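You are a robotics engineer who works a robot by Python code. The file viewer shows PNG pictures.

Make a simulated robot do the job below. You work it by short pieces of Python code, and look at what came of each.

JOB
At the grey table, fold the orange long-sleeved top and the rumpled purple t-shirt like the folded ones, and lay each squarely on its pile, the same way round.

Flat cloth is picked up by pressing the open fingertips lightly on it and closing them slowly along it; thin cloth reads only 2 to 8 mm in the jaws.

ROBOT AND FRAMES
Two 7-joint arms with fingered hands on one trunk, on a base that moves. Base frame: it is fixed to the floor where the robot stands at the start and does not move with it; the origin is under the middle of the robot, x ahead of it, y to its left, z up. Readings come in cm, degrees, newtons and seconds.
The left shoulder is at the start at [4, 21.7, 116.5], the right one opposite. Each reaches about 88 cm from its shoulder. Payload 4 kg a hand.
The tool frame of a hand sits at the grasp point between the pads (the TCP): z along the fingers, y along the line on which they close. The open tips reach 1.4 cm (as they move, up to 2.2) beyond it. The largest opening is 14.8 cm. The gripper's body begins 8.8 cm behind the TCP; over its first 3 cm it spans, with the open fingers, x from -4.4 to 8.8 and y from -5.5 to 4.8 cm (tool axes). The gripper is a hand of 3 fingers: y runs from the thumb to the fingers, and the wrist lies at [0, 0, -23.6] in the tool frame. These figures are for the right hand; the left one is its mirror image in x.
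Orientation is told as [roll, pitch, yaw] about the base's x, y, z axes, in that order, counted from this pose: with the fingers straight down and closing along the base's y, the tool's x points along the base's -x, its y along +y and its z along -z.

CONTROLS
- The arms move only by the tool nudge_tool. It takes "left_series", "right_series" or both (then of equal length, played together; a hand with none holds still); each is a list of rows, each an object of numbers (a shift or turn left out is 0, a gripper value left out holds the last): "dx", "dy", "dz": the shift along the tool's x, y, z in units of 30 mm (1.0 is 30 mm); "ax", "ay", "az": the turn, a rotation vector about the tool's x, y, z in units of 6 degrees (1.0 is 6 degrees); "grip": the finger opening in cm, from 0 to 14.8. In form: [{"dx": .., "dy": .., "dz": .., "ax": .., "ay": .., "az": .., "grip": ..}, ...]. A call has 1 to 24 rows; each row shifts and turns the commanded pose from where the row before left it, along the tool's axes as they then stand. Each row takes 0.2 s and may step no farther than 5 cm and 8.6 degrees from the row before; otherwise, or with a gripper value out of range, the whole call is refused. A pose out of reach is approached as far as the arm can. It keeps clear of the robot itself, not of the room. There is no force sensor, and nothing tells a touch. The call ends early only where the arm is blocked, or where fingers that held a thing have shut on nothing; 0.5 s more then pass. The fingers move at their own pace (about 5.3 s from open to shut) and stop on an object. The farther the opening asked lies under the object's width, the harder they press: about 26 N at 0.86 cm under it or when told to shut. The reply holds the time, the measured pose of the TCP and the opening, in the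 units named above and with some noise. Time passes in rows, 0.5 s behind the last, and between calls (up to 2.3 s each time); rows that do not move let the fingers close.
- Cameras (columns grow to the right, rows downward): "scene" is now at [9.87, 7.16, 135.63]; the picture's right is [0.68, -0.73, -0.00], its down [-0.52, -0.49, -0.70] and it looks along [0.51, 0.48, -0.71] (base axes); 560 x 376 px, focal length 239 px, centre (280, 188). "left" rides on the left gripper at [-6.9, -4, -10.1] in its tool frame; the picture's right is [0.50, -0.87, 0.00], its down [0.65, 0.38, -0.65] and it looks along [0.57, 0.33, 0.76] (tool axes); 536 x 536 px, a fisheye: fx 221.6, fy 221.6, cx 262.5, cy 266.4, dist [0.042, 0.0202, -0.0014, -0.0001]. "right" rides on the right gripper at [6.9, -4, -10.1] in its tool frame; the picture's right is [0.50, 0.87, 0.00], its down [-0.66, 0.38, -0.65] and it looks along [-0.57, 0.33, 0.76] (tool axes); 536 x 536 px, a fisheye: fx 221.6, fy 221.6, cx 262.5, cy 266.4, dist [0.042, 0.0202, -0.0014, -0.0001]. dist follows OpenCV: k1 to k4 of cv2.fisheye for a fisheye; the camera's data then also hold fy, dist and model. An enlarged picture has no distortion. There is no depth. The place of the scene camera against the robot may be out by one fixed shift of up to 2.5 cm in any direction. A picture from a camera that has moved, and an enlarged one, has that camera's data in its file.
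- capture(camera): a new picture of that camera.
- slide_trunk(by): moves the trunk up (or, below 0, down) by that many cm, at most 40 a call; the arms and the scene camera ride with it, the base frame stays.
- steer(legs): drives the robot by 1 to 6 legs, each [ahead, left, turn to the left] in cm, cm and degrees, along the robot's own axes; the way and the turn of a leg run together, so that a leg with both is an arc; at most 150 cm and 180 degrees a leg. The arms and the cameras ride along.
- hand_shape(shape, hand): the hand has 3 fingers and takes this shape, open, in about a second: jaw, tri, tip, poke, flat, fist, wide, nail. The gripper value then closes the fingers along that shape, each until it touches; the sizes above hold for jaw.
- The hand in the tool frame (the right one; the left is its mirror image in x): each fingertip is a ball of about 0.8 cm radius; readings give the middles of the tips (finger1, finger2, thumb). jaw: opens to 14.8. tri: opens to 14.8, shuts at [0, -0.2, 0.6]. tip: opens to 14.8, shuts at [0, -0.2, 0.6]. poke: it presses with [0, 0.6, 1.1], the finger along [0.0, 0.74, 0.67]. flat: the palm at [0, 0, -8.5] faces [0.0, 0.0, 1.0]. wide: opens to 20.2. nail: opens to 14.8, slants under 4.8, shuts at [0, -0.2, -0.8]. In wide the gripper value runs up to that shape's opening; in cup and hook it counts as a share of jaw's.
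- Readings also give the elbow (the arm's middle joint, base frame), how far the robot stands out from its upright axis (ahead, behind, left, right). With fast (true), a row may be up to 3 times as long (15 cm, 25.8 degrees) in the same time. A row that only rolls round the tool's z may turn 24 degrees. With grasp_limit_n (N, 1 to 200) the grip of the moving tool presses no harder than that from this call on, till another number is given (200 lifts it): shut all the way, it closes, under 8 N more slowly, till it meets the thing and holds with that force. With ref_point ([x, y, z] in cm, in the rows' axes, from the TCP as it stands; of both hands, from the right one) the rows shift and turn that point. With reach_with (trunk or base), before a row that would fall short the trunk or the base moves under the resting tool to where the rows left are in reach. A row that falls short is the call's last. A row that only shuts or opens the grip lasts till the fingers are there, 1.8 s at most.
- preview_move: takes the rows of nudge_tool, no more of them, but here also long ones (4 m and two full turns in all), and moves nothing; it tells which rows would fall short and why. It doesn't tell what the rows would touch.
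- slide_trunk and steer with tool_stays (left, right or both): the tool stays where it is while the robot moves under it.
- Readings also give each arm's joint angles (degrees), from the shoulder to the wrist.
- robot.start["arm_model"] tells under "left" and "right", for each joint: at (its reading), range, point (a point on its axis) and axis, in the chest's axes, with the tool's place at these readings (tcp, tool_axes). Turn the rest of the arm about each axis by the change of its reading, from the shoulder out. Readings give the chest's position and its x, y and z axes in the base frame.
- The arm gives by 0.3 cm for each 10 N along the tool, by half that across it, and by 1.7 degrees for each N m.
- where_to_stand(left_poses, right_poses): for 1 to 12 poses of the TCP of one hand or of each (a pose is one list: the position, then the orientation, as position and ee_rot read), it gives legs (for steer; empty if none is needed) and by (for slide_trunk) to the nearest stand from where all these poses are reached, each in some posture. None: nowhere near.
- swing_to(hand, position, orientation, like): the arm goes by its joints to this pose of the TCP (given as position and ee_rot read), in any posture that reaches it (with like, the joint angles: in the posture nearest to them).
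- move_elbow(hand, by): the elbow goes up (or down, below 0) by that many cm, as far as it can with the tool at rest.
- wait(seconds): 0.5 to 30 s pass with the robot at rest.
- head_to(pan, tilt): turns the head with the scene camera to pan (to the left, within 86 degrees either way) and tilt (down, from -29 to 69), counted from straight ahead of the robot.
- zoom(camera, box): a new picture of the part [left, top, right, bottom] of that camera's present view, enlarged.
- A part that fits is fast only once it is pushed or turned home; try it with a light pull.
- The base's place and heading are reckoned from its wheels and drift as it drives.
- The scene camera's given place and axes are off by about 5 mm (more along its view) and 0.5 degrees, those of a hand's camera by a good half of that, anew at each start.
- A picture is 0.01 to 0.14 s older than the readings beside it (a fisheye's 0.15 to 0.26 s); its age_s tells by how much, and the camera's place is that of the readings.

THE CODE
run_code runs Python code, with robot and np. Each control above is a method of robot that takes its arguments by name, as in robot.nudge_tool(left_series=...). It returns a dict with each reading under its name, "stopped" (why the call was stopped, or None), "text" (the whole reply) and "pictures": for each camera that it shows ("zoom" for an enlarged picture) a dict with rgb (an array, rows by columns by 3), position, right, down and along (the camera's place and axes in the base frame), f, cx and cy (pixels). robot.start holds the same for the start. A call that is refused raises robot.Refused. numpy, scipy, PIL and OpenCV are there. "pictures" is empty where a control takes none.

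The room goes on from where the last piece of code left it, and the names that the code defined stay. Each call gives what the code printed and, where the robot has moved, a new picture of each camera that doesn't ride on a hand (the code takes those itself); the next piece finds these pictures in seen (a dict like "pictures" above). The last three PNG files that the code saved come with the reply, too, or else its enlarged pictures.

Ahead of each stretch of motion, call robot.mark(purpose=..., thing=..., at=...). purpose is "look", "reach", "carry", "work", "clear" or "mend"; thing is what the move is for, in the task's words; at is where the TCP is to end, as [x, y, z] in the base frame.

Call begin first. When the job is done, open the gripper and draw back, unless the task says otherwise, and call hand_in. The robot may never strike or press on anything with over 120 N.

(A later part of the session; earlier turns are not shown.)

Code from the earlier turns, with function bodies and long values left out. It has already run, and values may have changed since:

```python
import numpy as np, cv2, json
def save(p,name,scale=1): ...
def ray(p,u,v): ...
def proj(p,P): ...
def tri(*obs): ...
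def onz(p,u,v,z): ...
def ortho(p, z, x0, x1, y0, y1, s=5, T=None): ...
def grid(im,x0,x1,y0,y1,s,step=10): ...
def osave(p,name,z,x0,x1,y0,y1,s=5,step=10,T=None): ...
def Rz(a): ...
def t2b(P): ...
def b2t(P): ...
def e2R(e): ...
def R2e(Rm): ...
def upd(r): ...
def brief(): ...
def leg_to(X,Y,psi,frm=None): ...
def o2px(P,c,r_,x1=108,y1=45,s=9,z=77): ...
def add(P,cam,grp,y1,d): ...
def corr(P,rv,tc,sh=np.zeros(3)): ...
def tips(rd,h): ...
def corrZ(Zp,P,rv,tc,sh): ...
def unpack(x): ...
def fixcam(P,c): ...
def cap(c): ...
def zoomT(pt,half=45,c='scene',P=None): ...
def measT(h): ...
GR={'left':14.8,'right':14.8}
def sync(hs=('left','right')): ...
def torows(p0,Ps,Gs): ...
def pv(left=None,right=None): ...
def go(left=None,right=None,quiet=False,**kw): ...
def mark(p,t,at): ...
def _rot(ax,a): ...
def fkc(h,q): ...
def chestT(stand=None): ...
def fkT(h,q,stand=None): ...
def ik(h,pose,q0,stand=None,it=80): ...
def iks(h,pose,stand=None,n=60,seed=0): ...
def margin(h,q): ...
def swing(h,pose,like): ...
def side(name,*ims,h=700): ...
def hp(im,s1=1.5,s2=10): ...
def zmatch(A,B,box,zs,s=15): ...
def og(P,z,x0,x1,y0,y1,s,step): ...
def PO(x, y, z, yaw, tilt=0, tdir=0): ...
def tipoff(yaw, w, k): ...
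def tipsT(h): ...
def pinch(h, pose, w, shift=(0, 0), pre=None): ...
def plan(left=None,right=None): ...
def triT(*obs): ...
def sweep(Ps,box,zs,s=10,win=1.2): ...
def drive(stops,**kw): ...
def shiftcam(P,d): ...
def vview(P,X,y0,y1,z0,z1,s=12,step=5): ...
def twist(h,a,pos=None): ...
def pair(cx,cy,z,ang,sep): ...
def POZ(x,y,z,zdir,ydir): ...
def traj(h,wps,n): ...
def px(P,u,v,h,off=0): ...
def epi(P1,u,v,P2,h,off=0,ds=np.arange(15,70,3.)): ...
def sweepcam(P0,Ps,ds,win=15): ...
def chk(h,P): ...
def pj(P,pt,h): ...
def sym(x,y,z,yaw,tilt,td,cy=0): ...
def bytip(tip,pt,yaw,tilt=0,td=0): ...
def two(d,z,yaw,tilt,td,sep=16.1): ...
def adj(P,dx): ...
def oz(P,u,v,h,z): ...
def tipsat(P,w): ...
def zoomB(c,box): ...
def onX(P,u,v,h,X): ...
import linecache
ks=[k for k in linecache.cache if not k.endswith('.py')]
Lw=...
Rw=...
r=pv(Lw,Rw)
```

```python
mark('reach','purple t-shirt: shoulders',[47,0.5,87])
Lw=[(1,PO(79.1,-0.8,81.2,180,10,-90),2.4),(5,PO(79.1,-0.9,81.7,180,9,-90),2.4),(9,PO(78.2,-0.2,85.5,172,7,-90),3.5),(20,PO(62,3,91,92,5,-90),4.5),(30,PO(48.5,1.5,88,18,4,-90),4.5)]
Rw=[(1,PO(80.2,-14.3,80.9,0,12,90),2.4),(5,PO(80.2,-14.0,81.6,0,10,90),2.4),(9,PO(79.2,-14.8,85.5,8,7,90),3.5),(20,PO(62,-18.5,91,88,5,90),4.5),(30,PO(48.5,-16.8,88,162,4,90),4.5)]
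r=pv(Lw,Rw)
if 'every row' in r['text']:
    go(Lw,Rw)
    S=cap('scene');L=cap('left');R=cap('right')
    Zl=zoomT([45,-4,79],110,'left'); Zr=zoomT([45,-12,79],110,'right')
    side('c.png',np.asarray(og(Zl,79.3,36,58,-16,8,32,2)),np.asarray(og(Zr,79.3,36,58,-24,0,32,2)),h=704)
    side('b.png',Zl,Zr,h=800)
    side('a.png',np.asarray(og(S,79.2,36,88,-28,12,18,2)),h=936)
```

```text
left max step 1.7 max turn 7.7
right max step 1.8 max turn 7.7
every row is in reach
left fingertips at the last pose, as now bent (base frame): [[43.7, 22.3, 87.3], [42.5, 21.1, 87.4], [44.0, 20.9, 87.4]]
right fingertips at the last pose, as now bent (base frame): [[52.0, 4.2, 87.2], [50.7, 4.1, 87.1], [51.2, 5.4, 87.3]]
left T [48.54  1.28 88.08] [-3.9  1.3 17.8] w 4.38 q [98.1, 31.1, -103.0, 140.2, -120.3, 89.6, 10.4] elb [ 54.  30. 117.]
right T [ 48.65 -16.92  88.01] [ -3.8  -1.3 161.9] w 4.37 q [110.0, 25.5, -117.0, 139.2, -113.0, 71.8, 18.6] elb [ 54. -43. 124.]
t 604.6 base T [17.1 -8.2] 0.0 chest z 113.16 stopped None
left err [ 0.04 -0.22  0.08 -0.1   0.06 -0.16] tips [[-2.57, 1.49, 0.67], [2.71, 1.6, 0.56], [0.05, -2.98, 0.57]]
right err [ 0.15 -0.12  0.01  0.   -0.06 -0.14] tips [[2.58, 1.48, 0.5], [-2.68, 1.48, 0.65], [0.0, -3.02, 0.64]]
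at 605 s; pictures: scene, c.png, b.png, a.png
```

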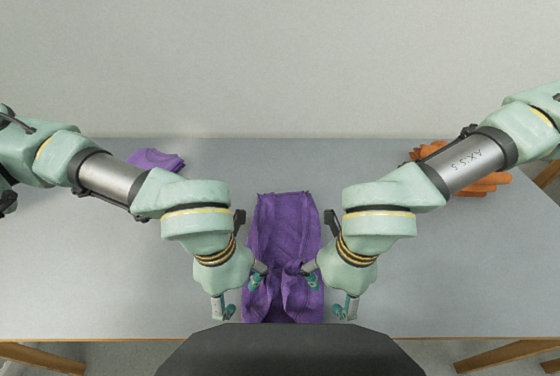

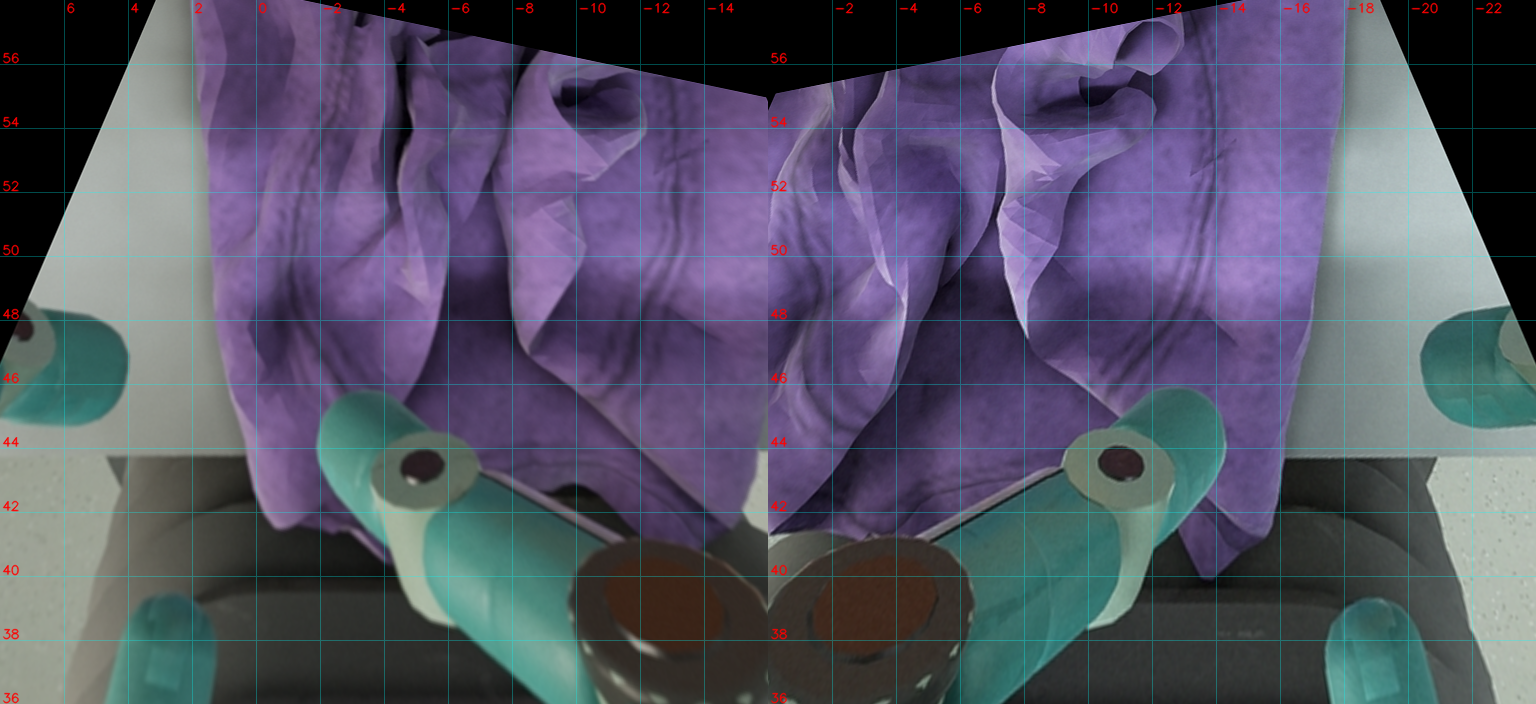

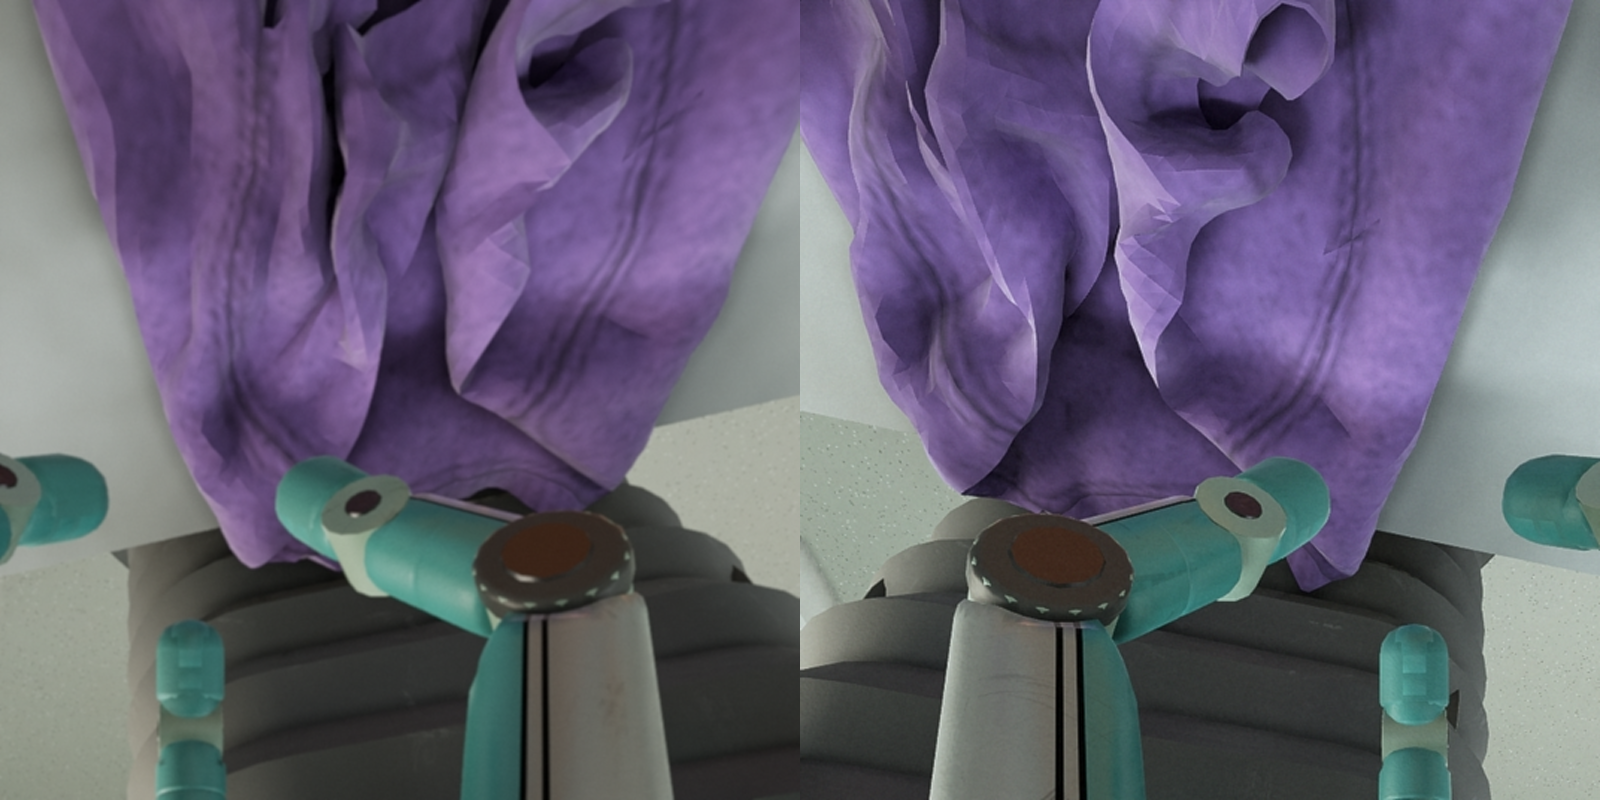

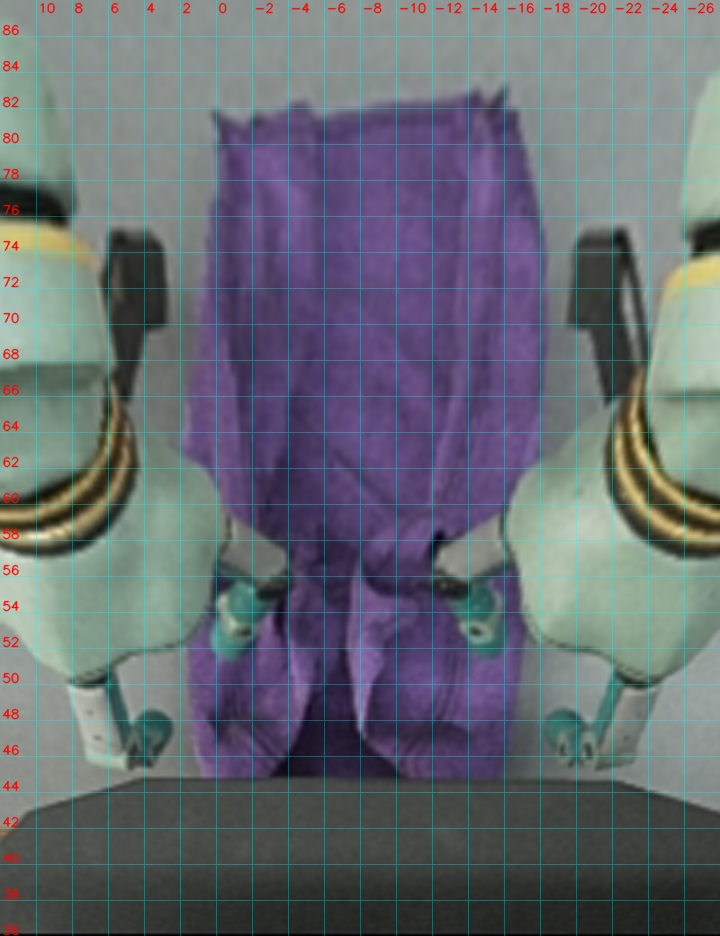

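```python
PL=PO(46.0,0.85,79.85,9,4,-90); PR=PO(46.0,-16.2,79.8,171,3,90)
Lw=[(5,PO(46.2,1.0,83.3,10,4,-90),4.3),(9,PL,4.3)]
Rw=[(5,PO(46.2,-16.3,83.3,170,3,90),4.5),(9,PR,4.5)]
print(tipsat(PL,4.3),tipsat(PR,4.5))
r=pv(Lw,Rw)
if 'every row' in r['text']:
    mark('reach','purple t-shirt: shoulders',PL)
    go(Lw,Rw)
    Zl=zoomT([46,0,79],80,'left'); Zr=zoomT([46,-15.5,79],80,'right')
    side('b.png',Zl,Zr,h=750)
    print(tipsT('left'),tipsT('right'))
```

```text
[[43.2  1.9 79.2]
 [48.3  2.7 79.1]
 [46.5 -2.1 79.5]] [[ 48.4 -18.1  79.1]
 [ 43.2 -17.3  79.1]
 [ 46.5 -13.2  79.4]]
left max step 1.4 max turn 2.3
right max step 1.4 max turn 2.3
every row is in reach
left fingertips at the last pose, as now bent (base frame): [[43.0, 22.3, 79.1], [38.6, 19.5, 79.2], [43.3, 17.1, 79.5]]
right fingertips at the last pose, as now bent (base frame): [[51.7, 3.5, 79.1], [46.5, 2.1, 79.1], [47.9, 7.2, 79.3]]
left T [46.09  0.62 79.94] [-4.1  0.5  9.2] w 4.3 q [89.0, 26.6, -113.8, 140.9, -137.0, 85.8, 12.0] elb [ 55.  27. 112.]
right T [ 46.11 -16.3   79.85] [ -2.9  -0.6 171.1] w 4.37 q [99.1, 19.1, -125.1, 139.5, -131.5, 71.1, 22.5] elb [ 56. -40. 117.]
t 606.9 base T [17.1 -8.2] 0.0 chest z 113.18 stopped None
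left err [ 0.09 -0.23  0.09 -0.15 -0.13  0.22] tips [[-2.57, 1.49, 0.67], [2.61, 1.47, 0.61], [0.05, -2.98, 0.57]]
right err [ 0.11 -0.1   0.05  0.06 -0.13  0.09] tips [[2.58, 1.48, 0.5], [-2.68, 1.48, 0.65], [0.0, -3.02, 0.64]]
[[48.4  2.5 79.1]
 [43.3  1.6 79.2]
 [46.5 -2.4 79.6]] [[ 48.4 -18.1  79.2]
 [ 43.2 -17.3  79.2]
 [ 46.6 -13.3  79.4]]
at 607 s; pictures: scene, b.png
```

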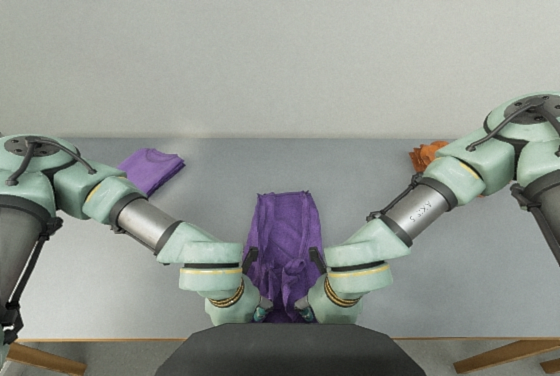

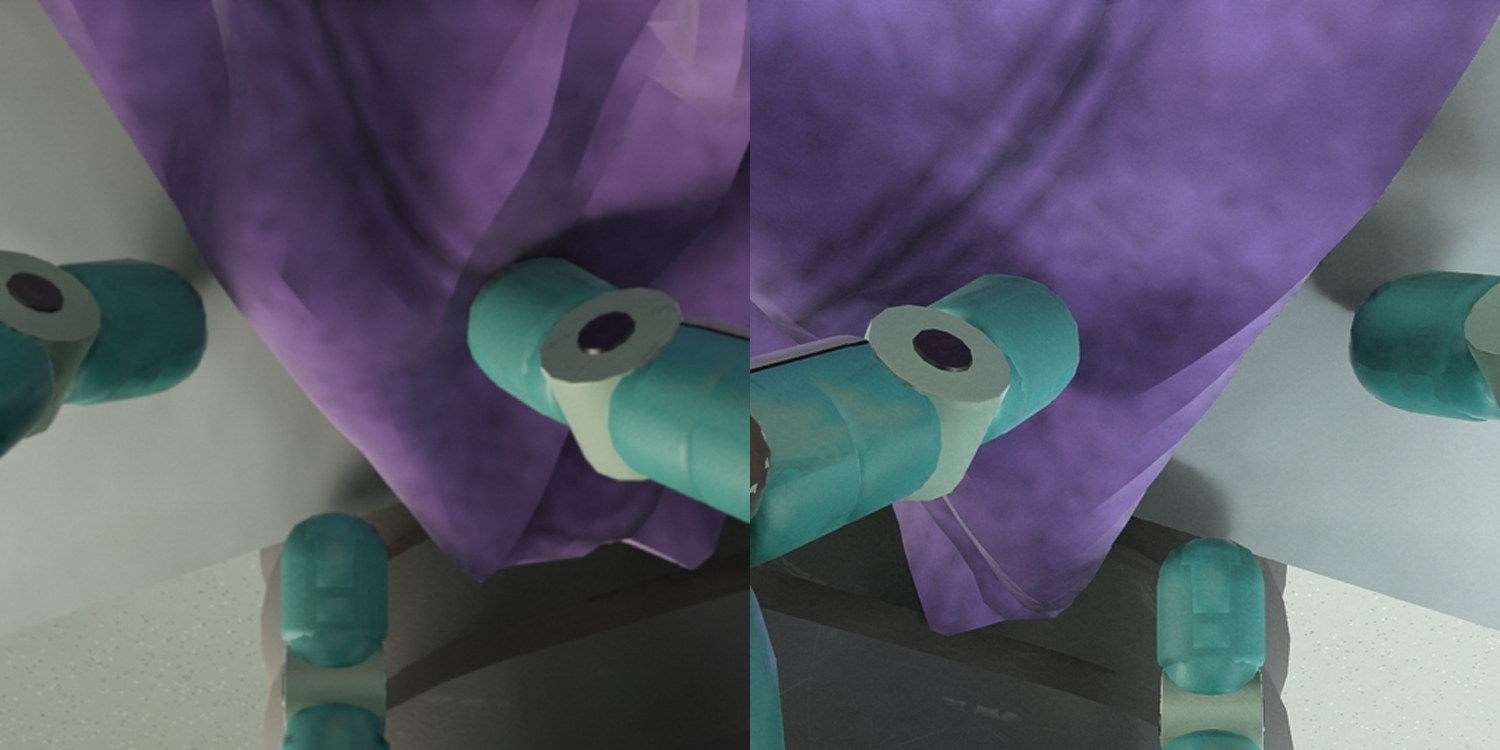

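```python
mark('work','purple t-shirt: pinch the shoulders',[46.1,0.1,79.7])
Lw=[(1,PO(46.05,0.8,79.68,9,3,-90),0),(8,PO(46.1,0.05,79.62,9,2,-90),0),(11,PO(46.1,0.05,79.62,9,2,-90),0)]
Rw=[(1,PO(46.05,-16.2,79.68,171,2,90),0),(8,PO(46.1,-15.8,79.6,171,1,90),0),(11,PO(46.1,-15.8,79.6,171,1,90),0)]
go(Lw,Rw); GR['left']=GR['right']=0
Zl=zoomT([46,0,79],80,'left'); Zr=zoomT([46,-15.5,79],80,'right')
side('b.png',Zl,Zr,h=750)
side('a.png',cap('left'),cap('right'),h=700)
print(tipsT('left'),tipsT('right'))
```

```text
left T [46.12 -0.12 79.79] [-2.2  0.3  9.2] w 0.22 q [89.1, 23.6, -113.6, 139.4, -136.1, 87.5, 12.6] elb [ 56.  26. 112.]
right T [ 46.25 -15.9   79.69] [ -1.   -0.2 171.2] w 0.38 q [99.1, 16.8, -124.9, 138.2, -130.2, 72.4, 22.5] elb [ 57. -38. 117.]
t 609.3 base T [17.1 -8.2] 0.0 chest z 113.18 stopped None
left err [ 0.02 -0.17  0.17 -0.22 -0.01  0.21] tips [[-0.52, 0.15, 0.68], [0.45, 0.21, 0.67], [0.0, -1.35, 0.51]]
right err [ 0.15 -0.1   0.09 -0.01 -0.04  0.2 ] tips [[0.69, 0.04, 0.7], [-0.46, 0.05, 0.7], [0.01, -1.53, 0.51]]
[[46.6  0.1 79.1]
 [45.6 -0.  79.1]
 [46.3 -1.5 79.3]] [[ 46.9 -16.   79. ]
 [ 45.8 -15.9  79. ]
 [ 46.5 -14.4  79.2]]
at 610 s; pictures: scene, b.png, a.png
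```

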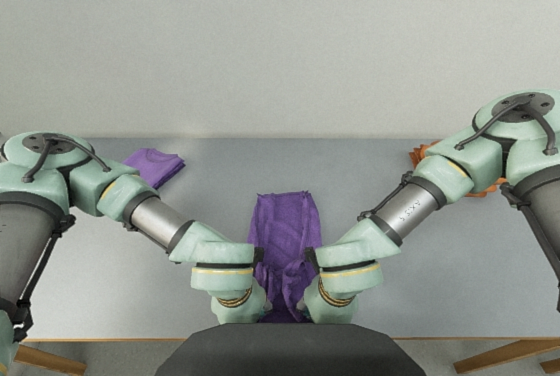

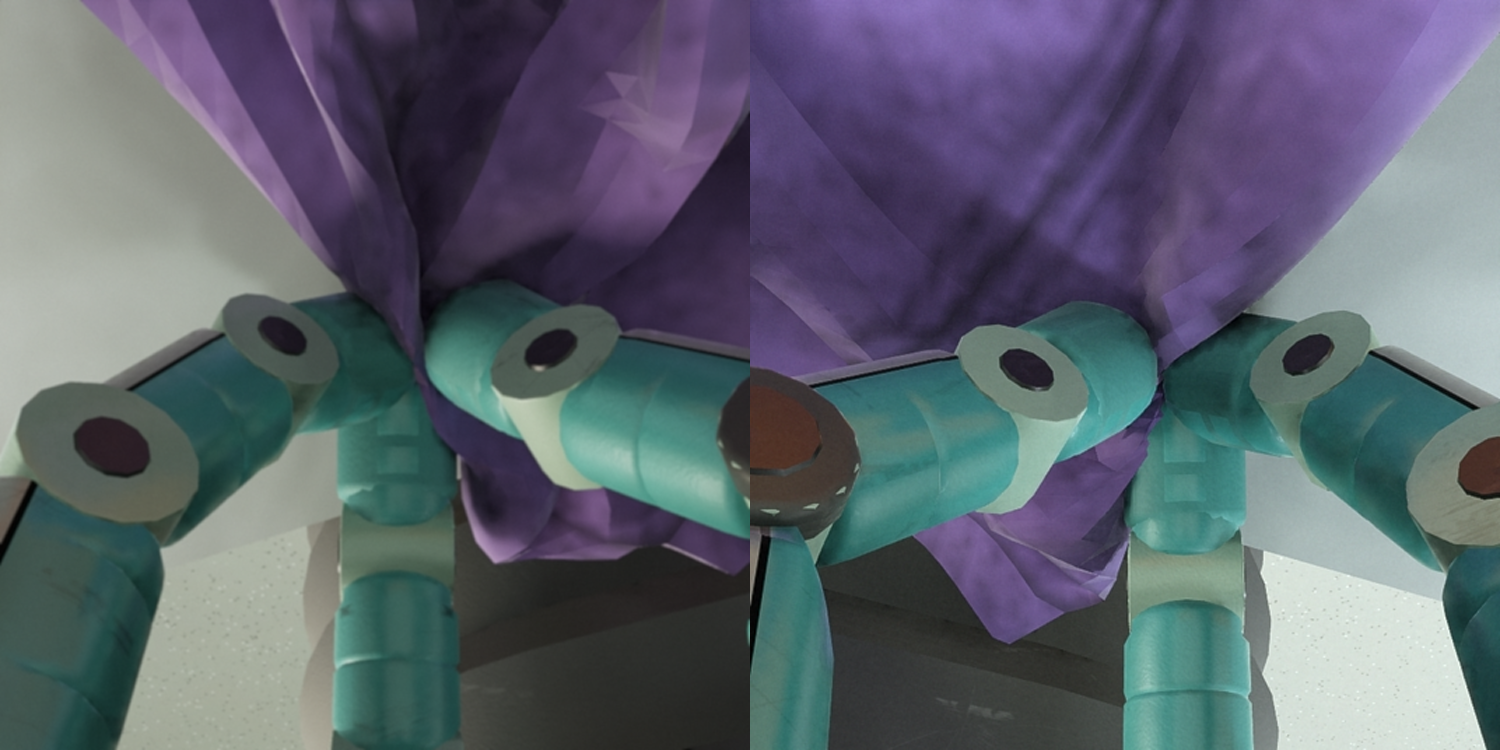

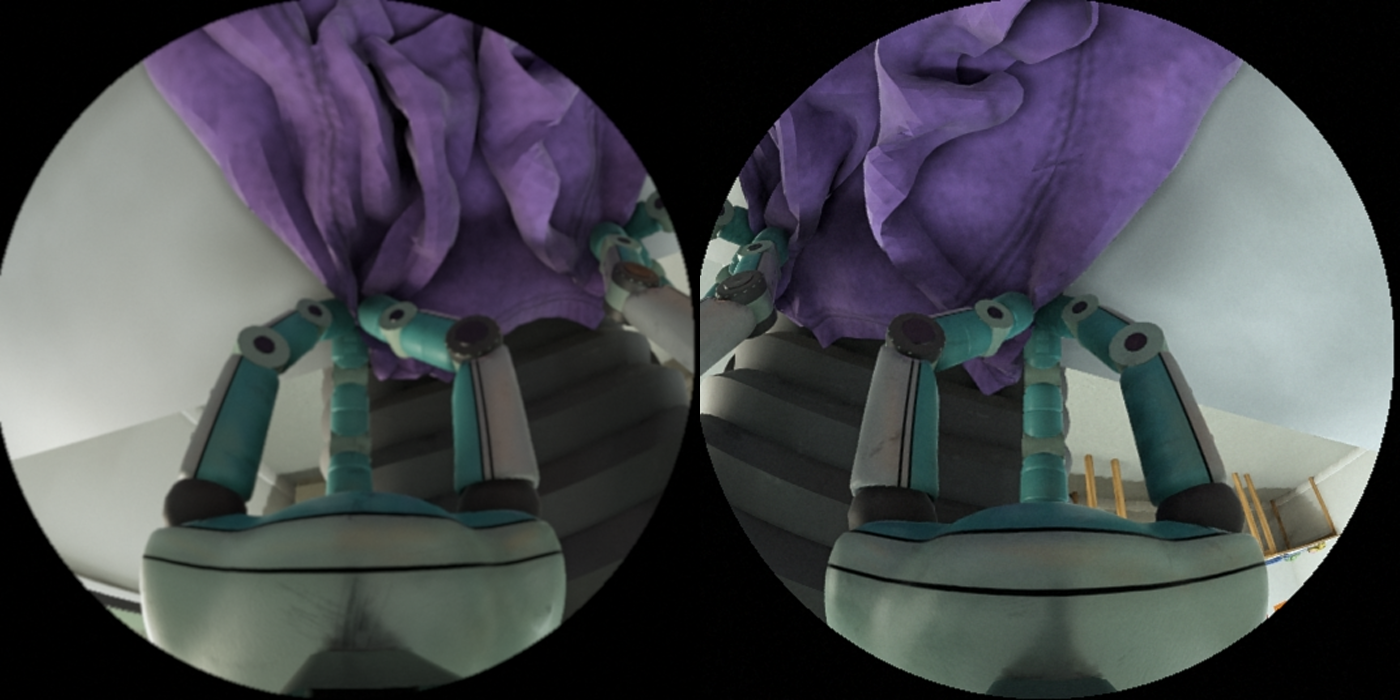

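```python
cy=-7.95
W=[(3,(47.9,7.9,82.2,15,13,-90)),(9,(54.2,7.9,88.2,50,38,-90)),(16,(61.5,7.95,93.4,95,52,-90))]
Lw=[(n,sym(*p,cy)[0]) for n,p in W]; Rw=[(n,sym(*p,cy)[1]) for n,p in W]
r=pv(Lw,Rw)
if 'every row' in r['text']:
    mark('work','purple t-shirt: fold in half',[76.4,0,82.6])
    go(Lw,Rw)
    Z=zoomT([62,-8,85],85,'scene'); L=cap('left'); R=cap('right')
    side('a.png',L,R,h=750)
    side('b.png',Z,h=700)
```

```text
left max step 1.5 max turn 7.6
right max step 1.5 max turn 7.6
every row is in reach
left fingertips at the last pose, as now bent (base frame): [[56.0, 25.0, 92.6], [56.3, 24.5, 93.3], [57.5, 25.6, 93.0]]
right fingertips at the last pose, as now bent (base frame): [[62.5, 11.1, 92.6], [62.3, 11.6, 93.3], [63.9, 11.8, 93.0]]
left T [61.59 -0.25 93.48] [ 6.4 51.6 98.1] w 0.24 q [75.2, 53.5, -79.4, 114.9, -83.0, 56.9, 39.1] elb [ 45.  41. 108.]
right T [ 61.66 -16.08  93.43] [  6.2 -51.9  82.1] w 0.35 q [88.3, 53.3, -97.5, 114.4, -70.4, 46.1, 34.7] elb [ 45. -57. 112.]
t 616.0 base T [17.1 -8.2] 0.0 chest z 113.14 stopped None
left err [ 0.09 -0.25  0.08  0.03 -0.12  0.01] tips [[-0.58, 0.07, 0.76], [0.41, 0.2, 0.71], [0.0, -1.35, 0.51]]
right err [ 0.16 -0.18  0.03 -0.17 -0.18  0.19] tips [[0.69, 0.04, 0.7], [-0.4, 0.13, 0.69], [0.03, -1.38, 0.5]]
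at 616 s; pictures: scene, a.png, b.png
```

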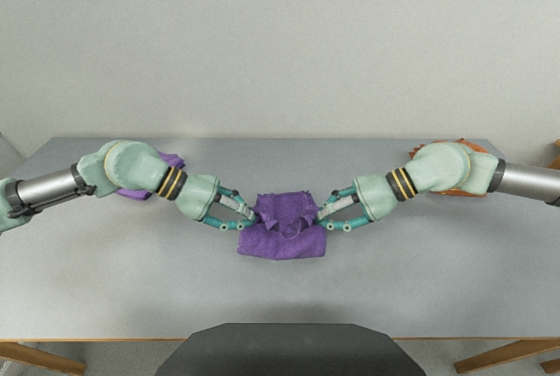

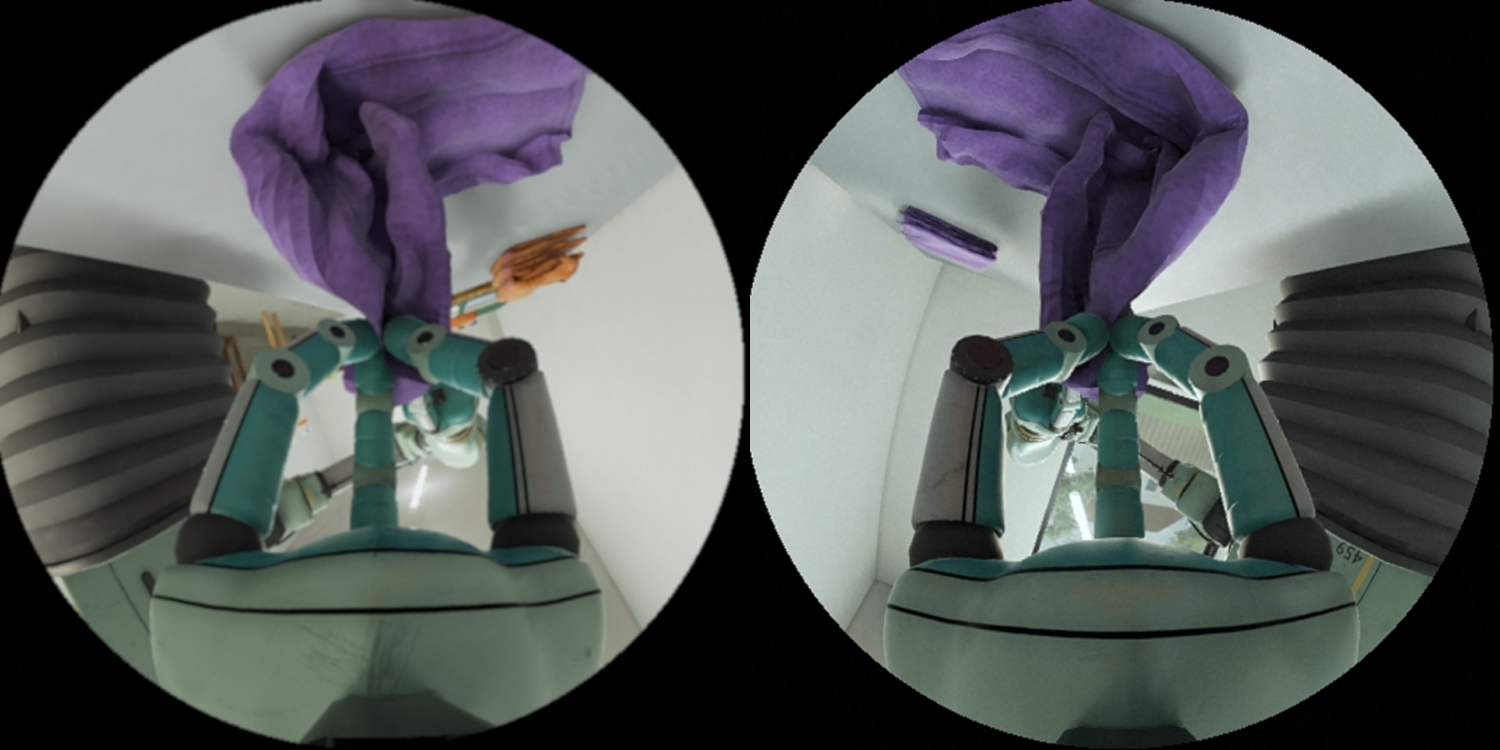

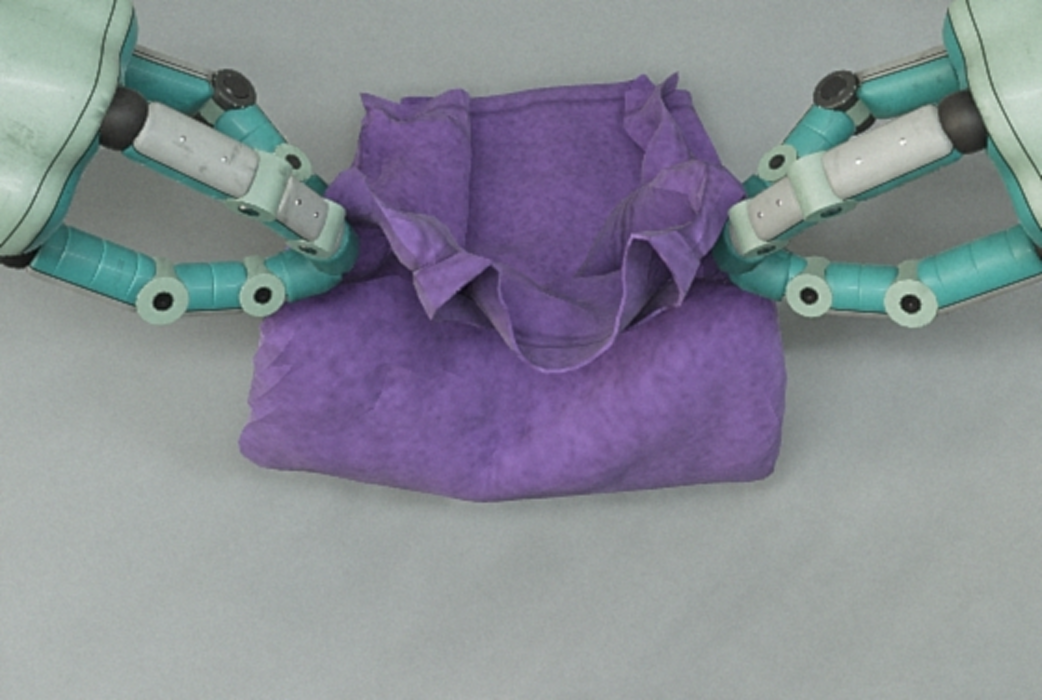

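```python
cy=-8.0
W=[(6,(66.8,8.2,92,138,52,-88)),(12,(71.6,8.4,88.4,183,52,-85)),(18,(76.2,8.4,83.6,182,50,-82))]
Lw=[(n,adj(sym(*p,cy)[0],-0.2)) for n,p in W]; Rw=[(n,adj(sym(*p,cy)[1],0.2)) for n,p in W]
r=pv(Lw,Rw)
if 'every row' in r['text']:
    go(Lw,Rw)
    Z=zoomT([71,-8,80],70,'scene'); L=cap('left'); R=cap('right')
    side('a.png',L,R,h=750)
    side('b.png',Z,h=700)
    side('c.png',np.asarray(og(Z,80,54,90,-28,12,22,2)),h=792)
```

```text
left max step 0.9 max turn 7.5
right max step 0.9 max turn 7.5
every row is in reach
left fingertips at the last pose, as now bent (base frame): [[68.9, 30.9, 83.2], [69.8, 31.3, 83.4], [69.0, 32.2, 82.3]]
right fingertips at the last pose, as now bent (base frame): [[75.8, 17.0, 83.2], [76.7, 17.3, 83.3], [76.8, 16.2, 82.2]]
left T [76.02  0.19 83.64] [  49.7    4.6 -175.9] w 0.23 q [71.7, 38.4, -84.6, 78.9, -75.6, 56.1, 98.3] elb [ 50.  34. 104.]
right T [ 76.51 -16.55  83.6 ] [49.8 -4.6 -4.1] w 0.34 q [83.3, 36.5, -105.9, 77.0, -51.5, 46.1, 88.8] elb [ 52. -49. 109.]
t 624.6 base T [17.1 -8.2] 0.0 chest z 113.25 stopped None
left err [ 0.02 -0.21  0.04 -0.14  0.01 -0.03] tips [[-0.58, 0.07, 0.76], [0.37, 0.16, 0.7], [0.0, -1.35, 0.51]]
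right err [ 0.11 -0.15  0.   -0.04 -0.01  0.03] tips [[0.69, 0.04, 0.7], [-0.4, 0.13, 0.69], [0.03, -1.38, 0.5]]
at 625 s; pictures: scene, a.png, b.png, c.png
```

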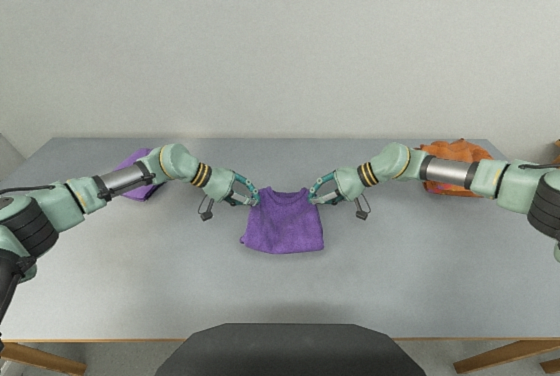

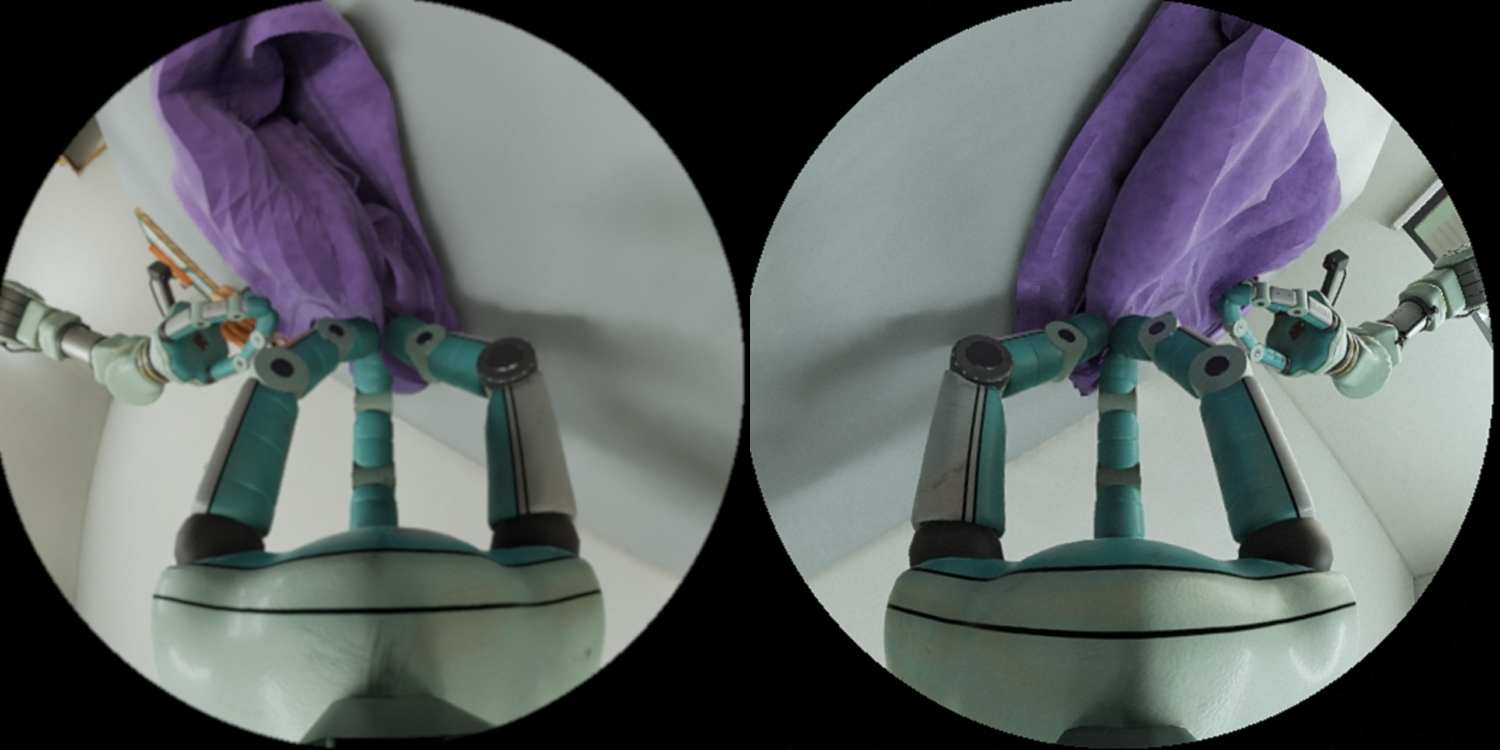

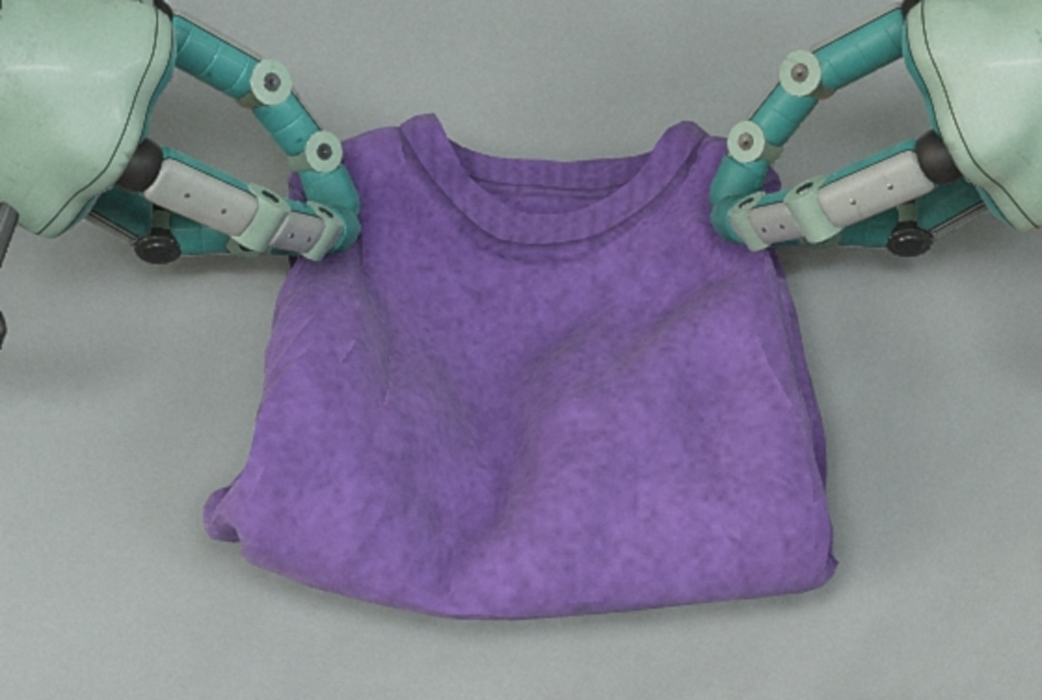

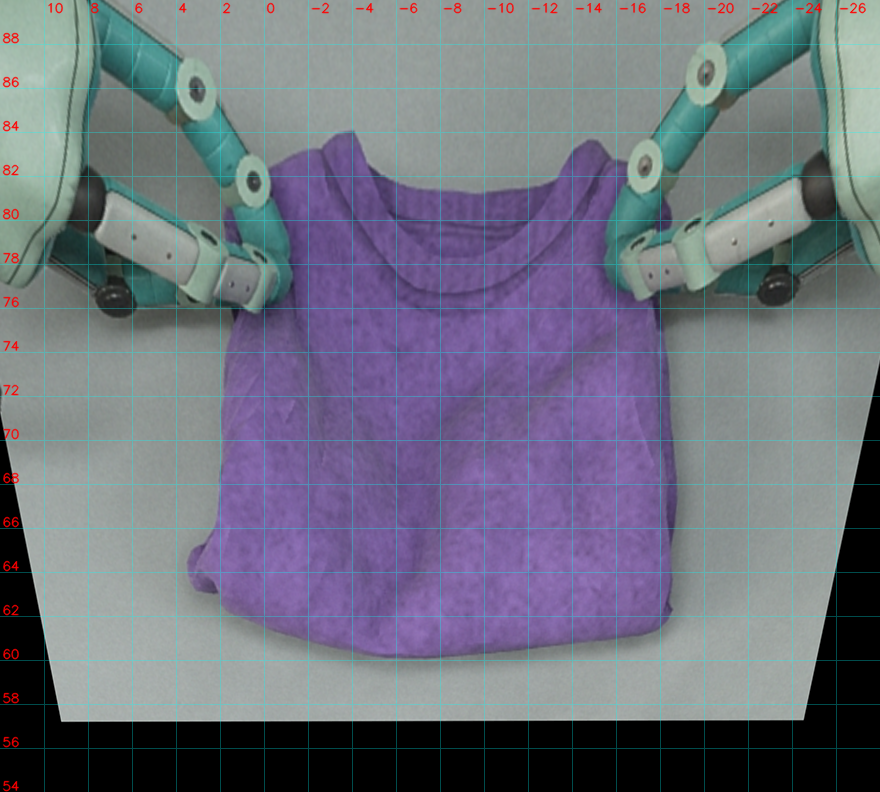

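```python
cy=-8.0
W=[(2,(76.7,8.4,82.5,182,48,-82),0),(3,(76.7,8.4,82.5,182,48,-82),3.0),(7,(76.7,8.7,82.6,182,48,-82),3.0),(10,(76.6,11.5,83.4,182,42,-82),3.6),(16,(76.8,8.6,87,180,4,-90),5.5)]
Lw=[(n,adj(sym(*p,cy)[0],-0.2),g) for n,p,g in W]; Rw=[(n,adj(sym(*p,cy)[1],0.3),g) for n,p,g in W]
r=pv(Lw,Rw)
if 'every row' in r['text']:
    mark('clear','purple t-shirt',[76.6,0.6,87])
    go(Lw,Rw)
    Z=zoomT([71,-8,80],70,'scene'); Zl=zoomT([74,-2,80],110,'left'); Zr=zoomT([74,-14,80],110,'right')
    side('a.png',Zl,Zr,h=800)
    side('b.png',np.asarray(og(Z,80,54,90,-28,12,22,2)),h=792)
    side('c.png',np.asarray(og(Zl,79,64,86,-12,8,32,2)),np.asarray(og(Zr,79,64,86,-26,-6,32,2)),h=704)
```

```text
left max step 1.4 max turn 7.5
right max step 1.4 max turn 7.5
every row is in reach
left fingertips at the last pose, as now bent (base frame): [[69.1, 31.7, 86.4], [70.0, 32.0, 86.4], [69.0, 33.3, 86.5]]
right fingertips at the last pose, as now bent (base frame): [[76.6, 16.6, 86.3], [77.5, 17.1, 86.4], [77.7, 15.5, 86.4]]
left T [76.63  0.41 87.04] [  3.9   0.1 179.9] w 5.48 q [98.3, 17.0, -111.0, 71.8, -98.8, 85.4, 116.1] elb [ 57.  21. 117.]
right T [ 77.24 -16.7   87.04] [ 4.   0.1 -0. ] w 5.41 q [105.7, 11.6, -128.1, 69.0, -78.0, 73.2, 113.6] elb [ 57. -35. 121.]
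t 632.0 base T [17.1 -8.2] 0.0 chest z 113.16 stopped None
left err [ 0.03 -0.19  0.04 -0.1   0.1  -0.1 ] tips [[-3.11, 1.71, 0.57], [3.04, 1.81, 0.62], [0.01, -3.55, 0.65]]
right err [ 0.14 -0.1   0.04 -0.    0.1  -0.  ] tips [[3.13, 1.78, 0.58], [-3.1, 1.7, 0.67], [0.04, -3.59, 0.67]]
at 632 s; pictures: scene, a.png, b.png, c.png
```

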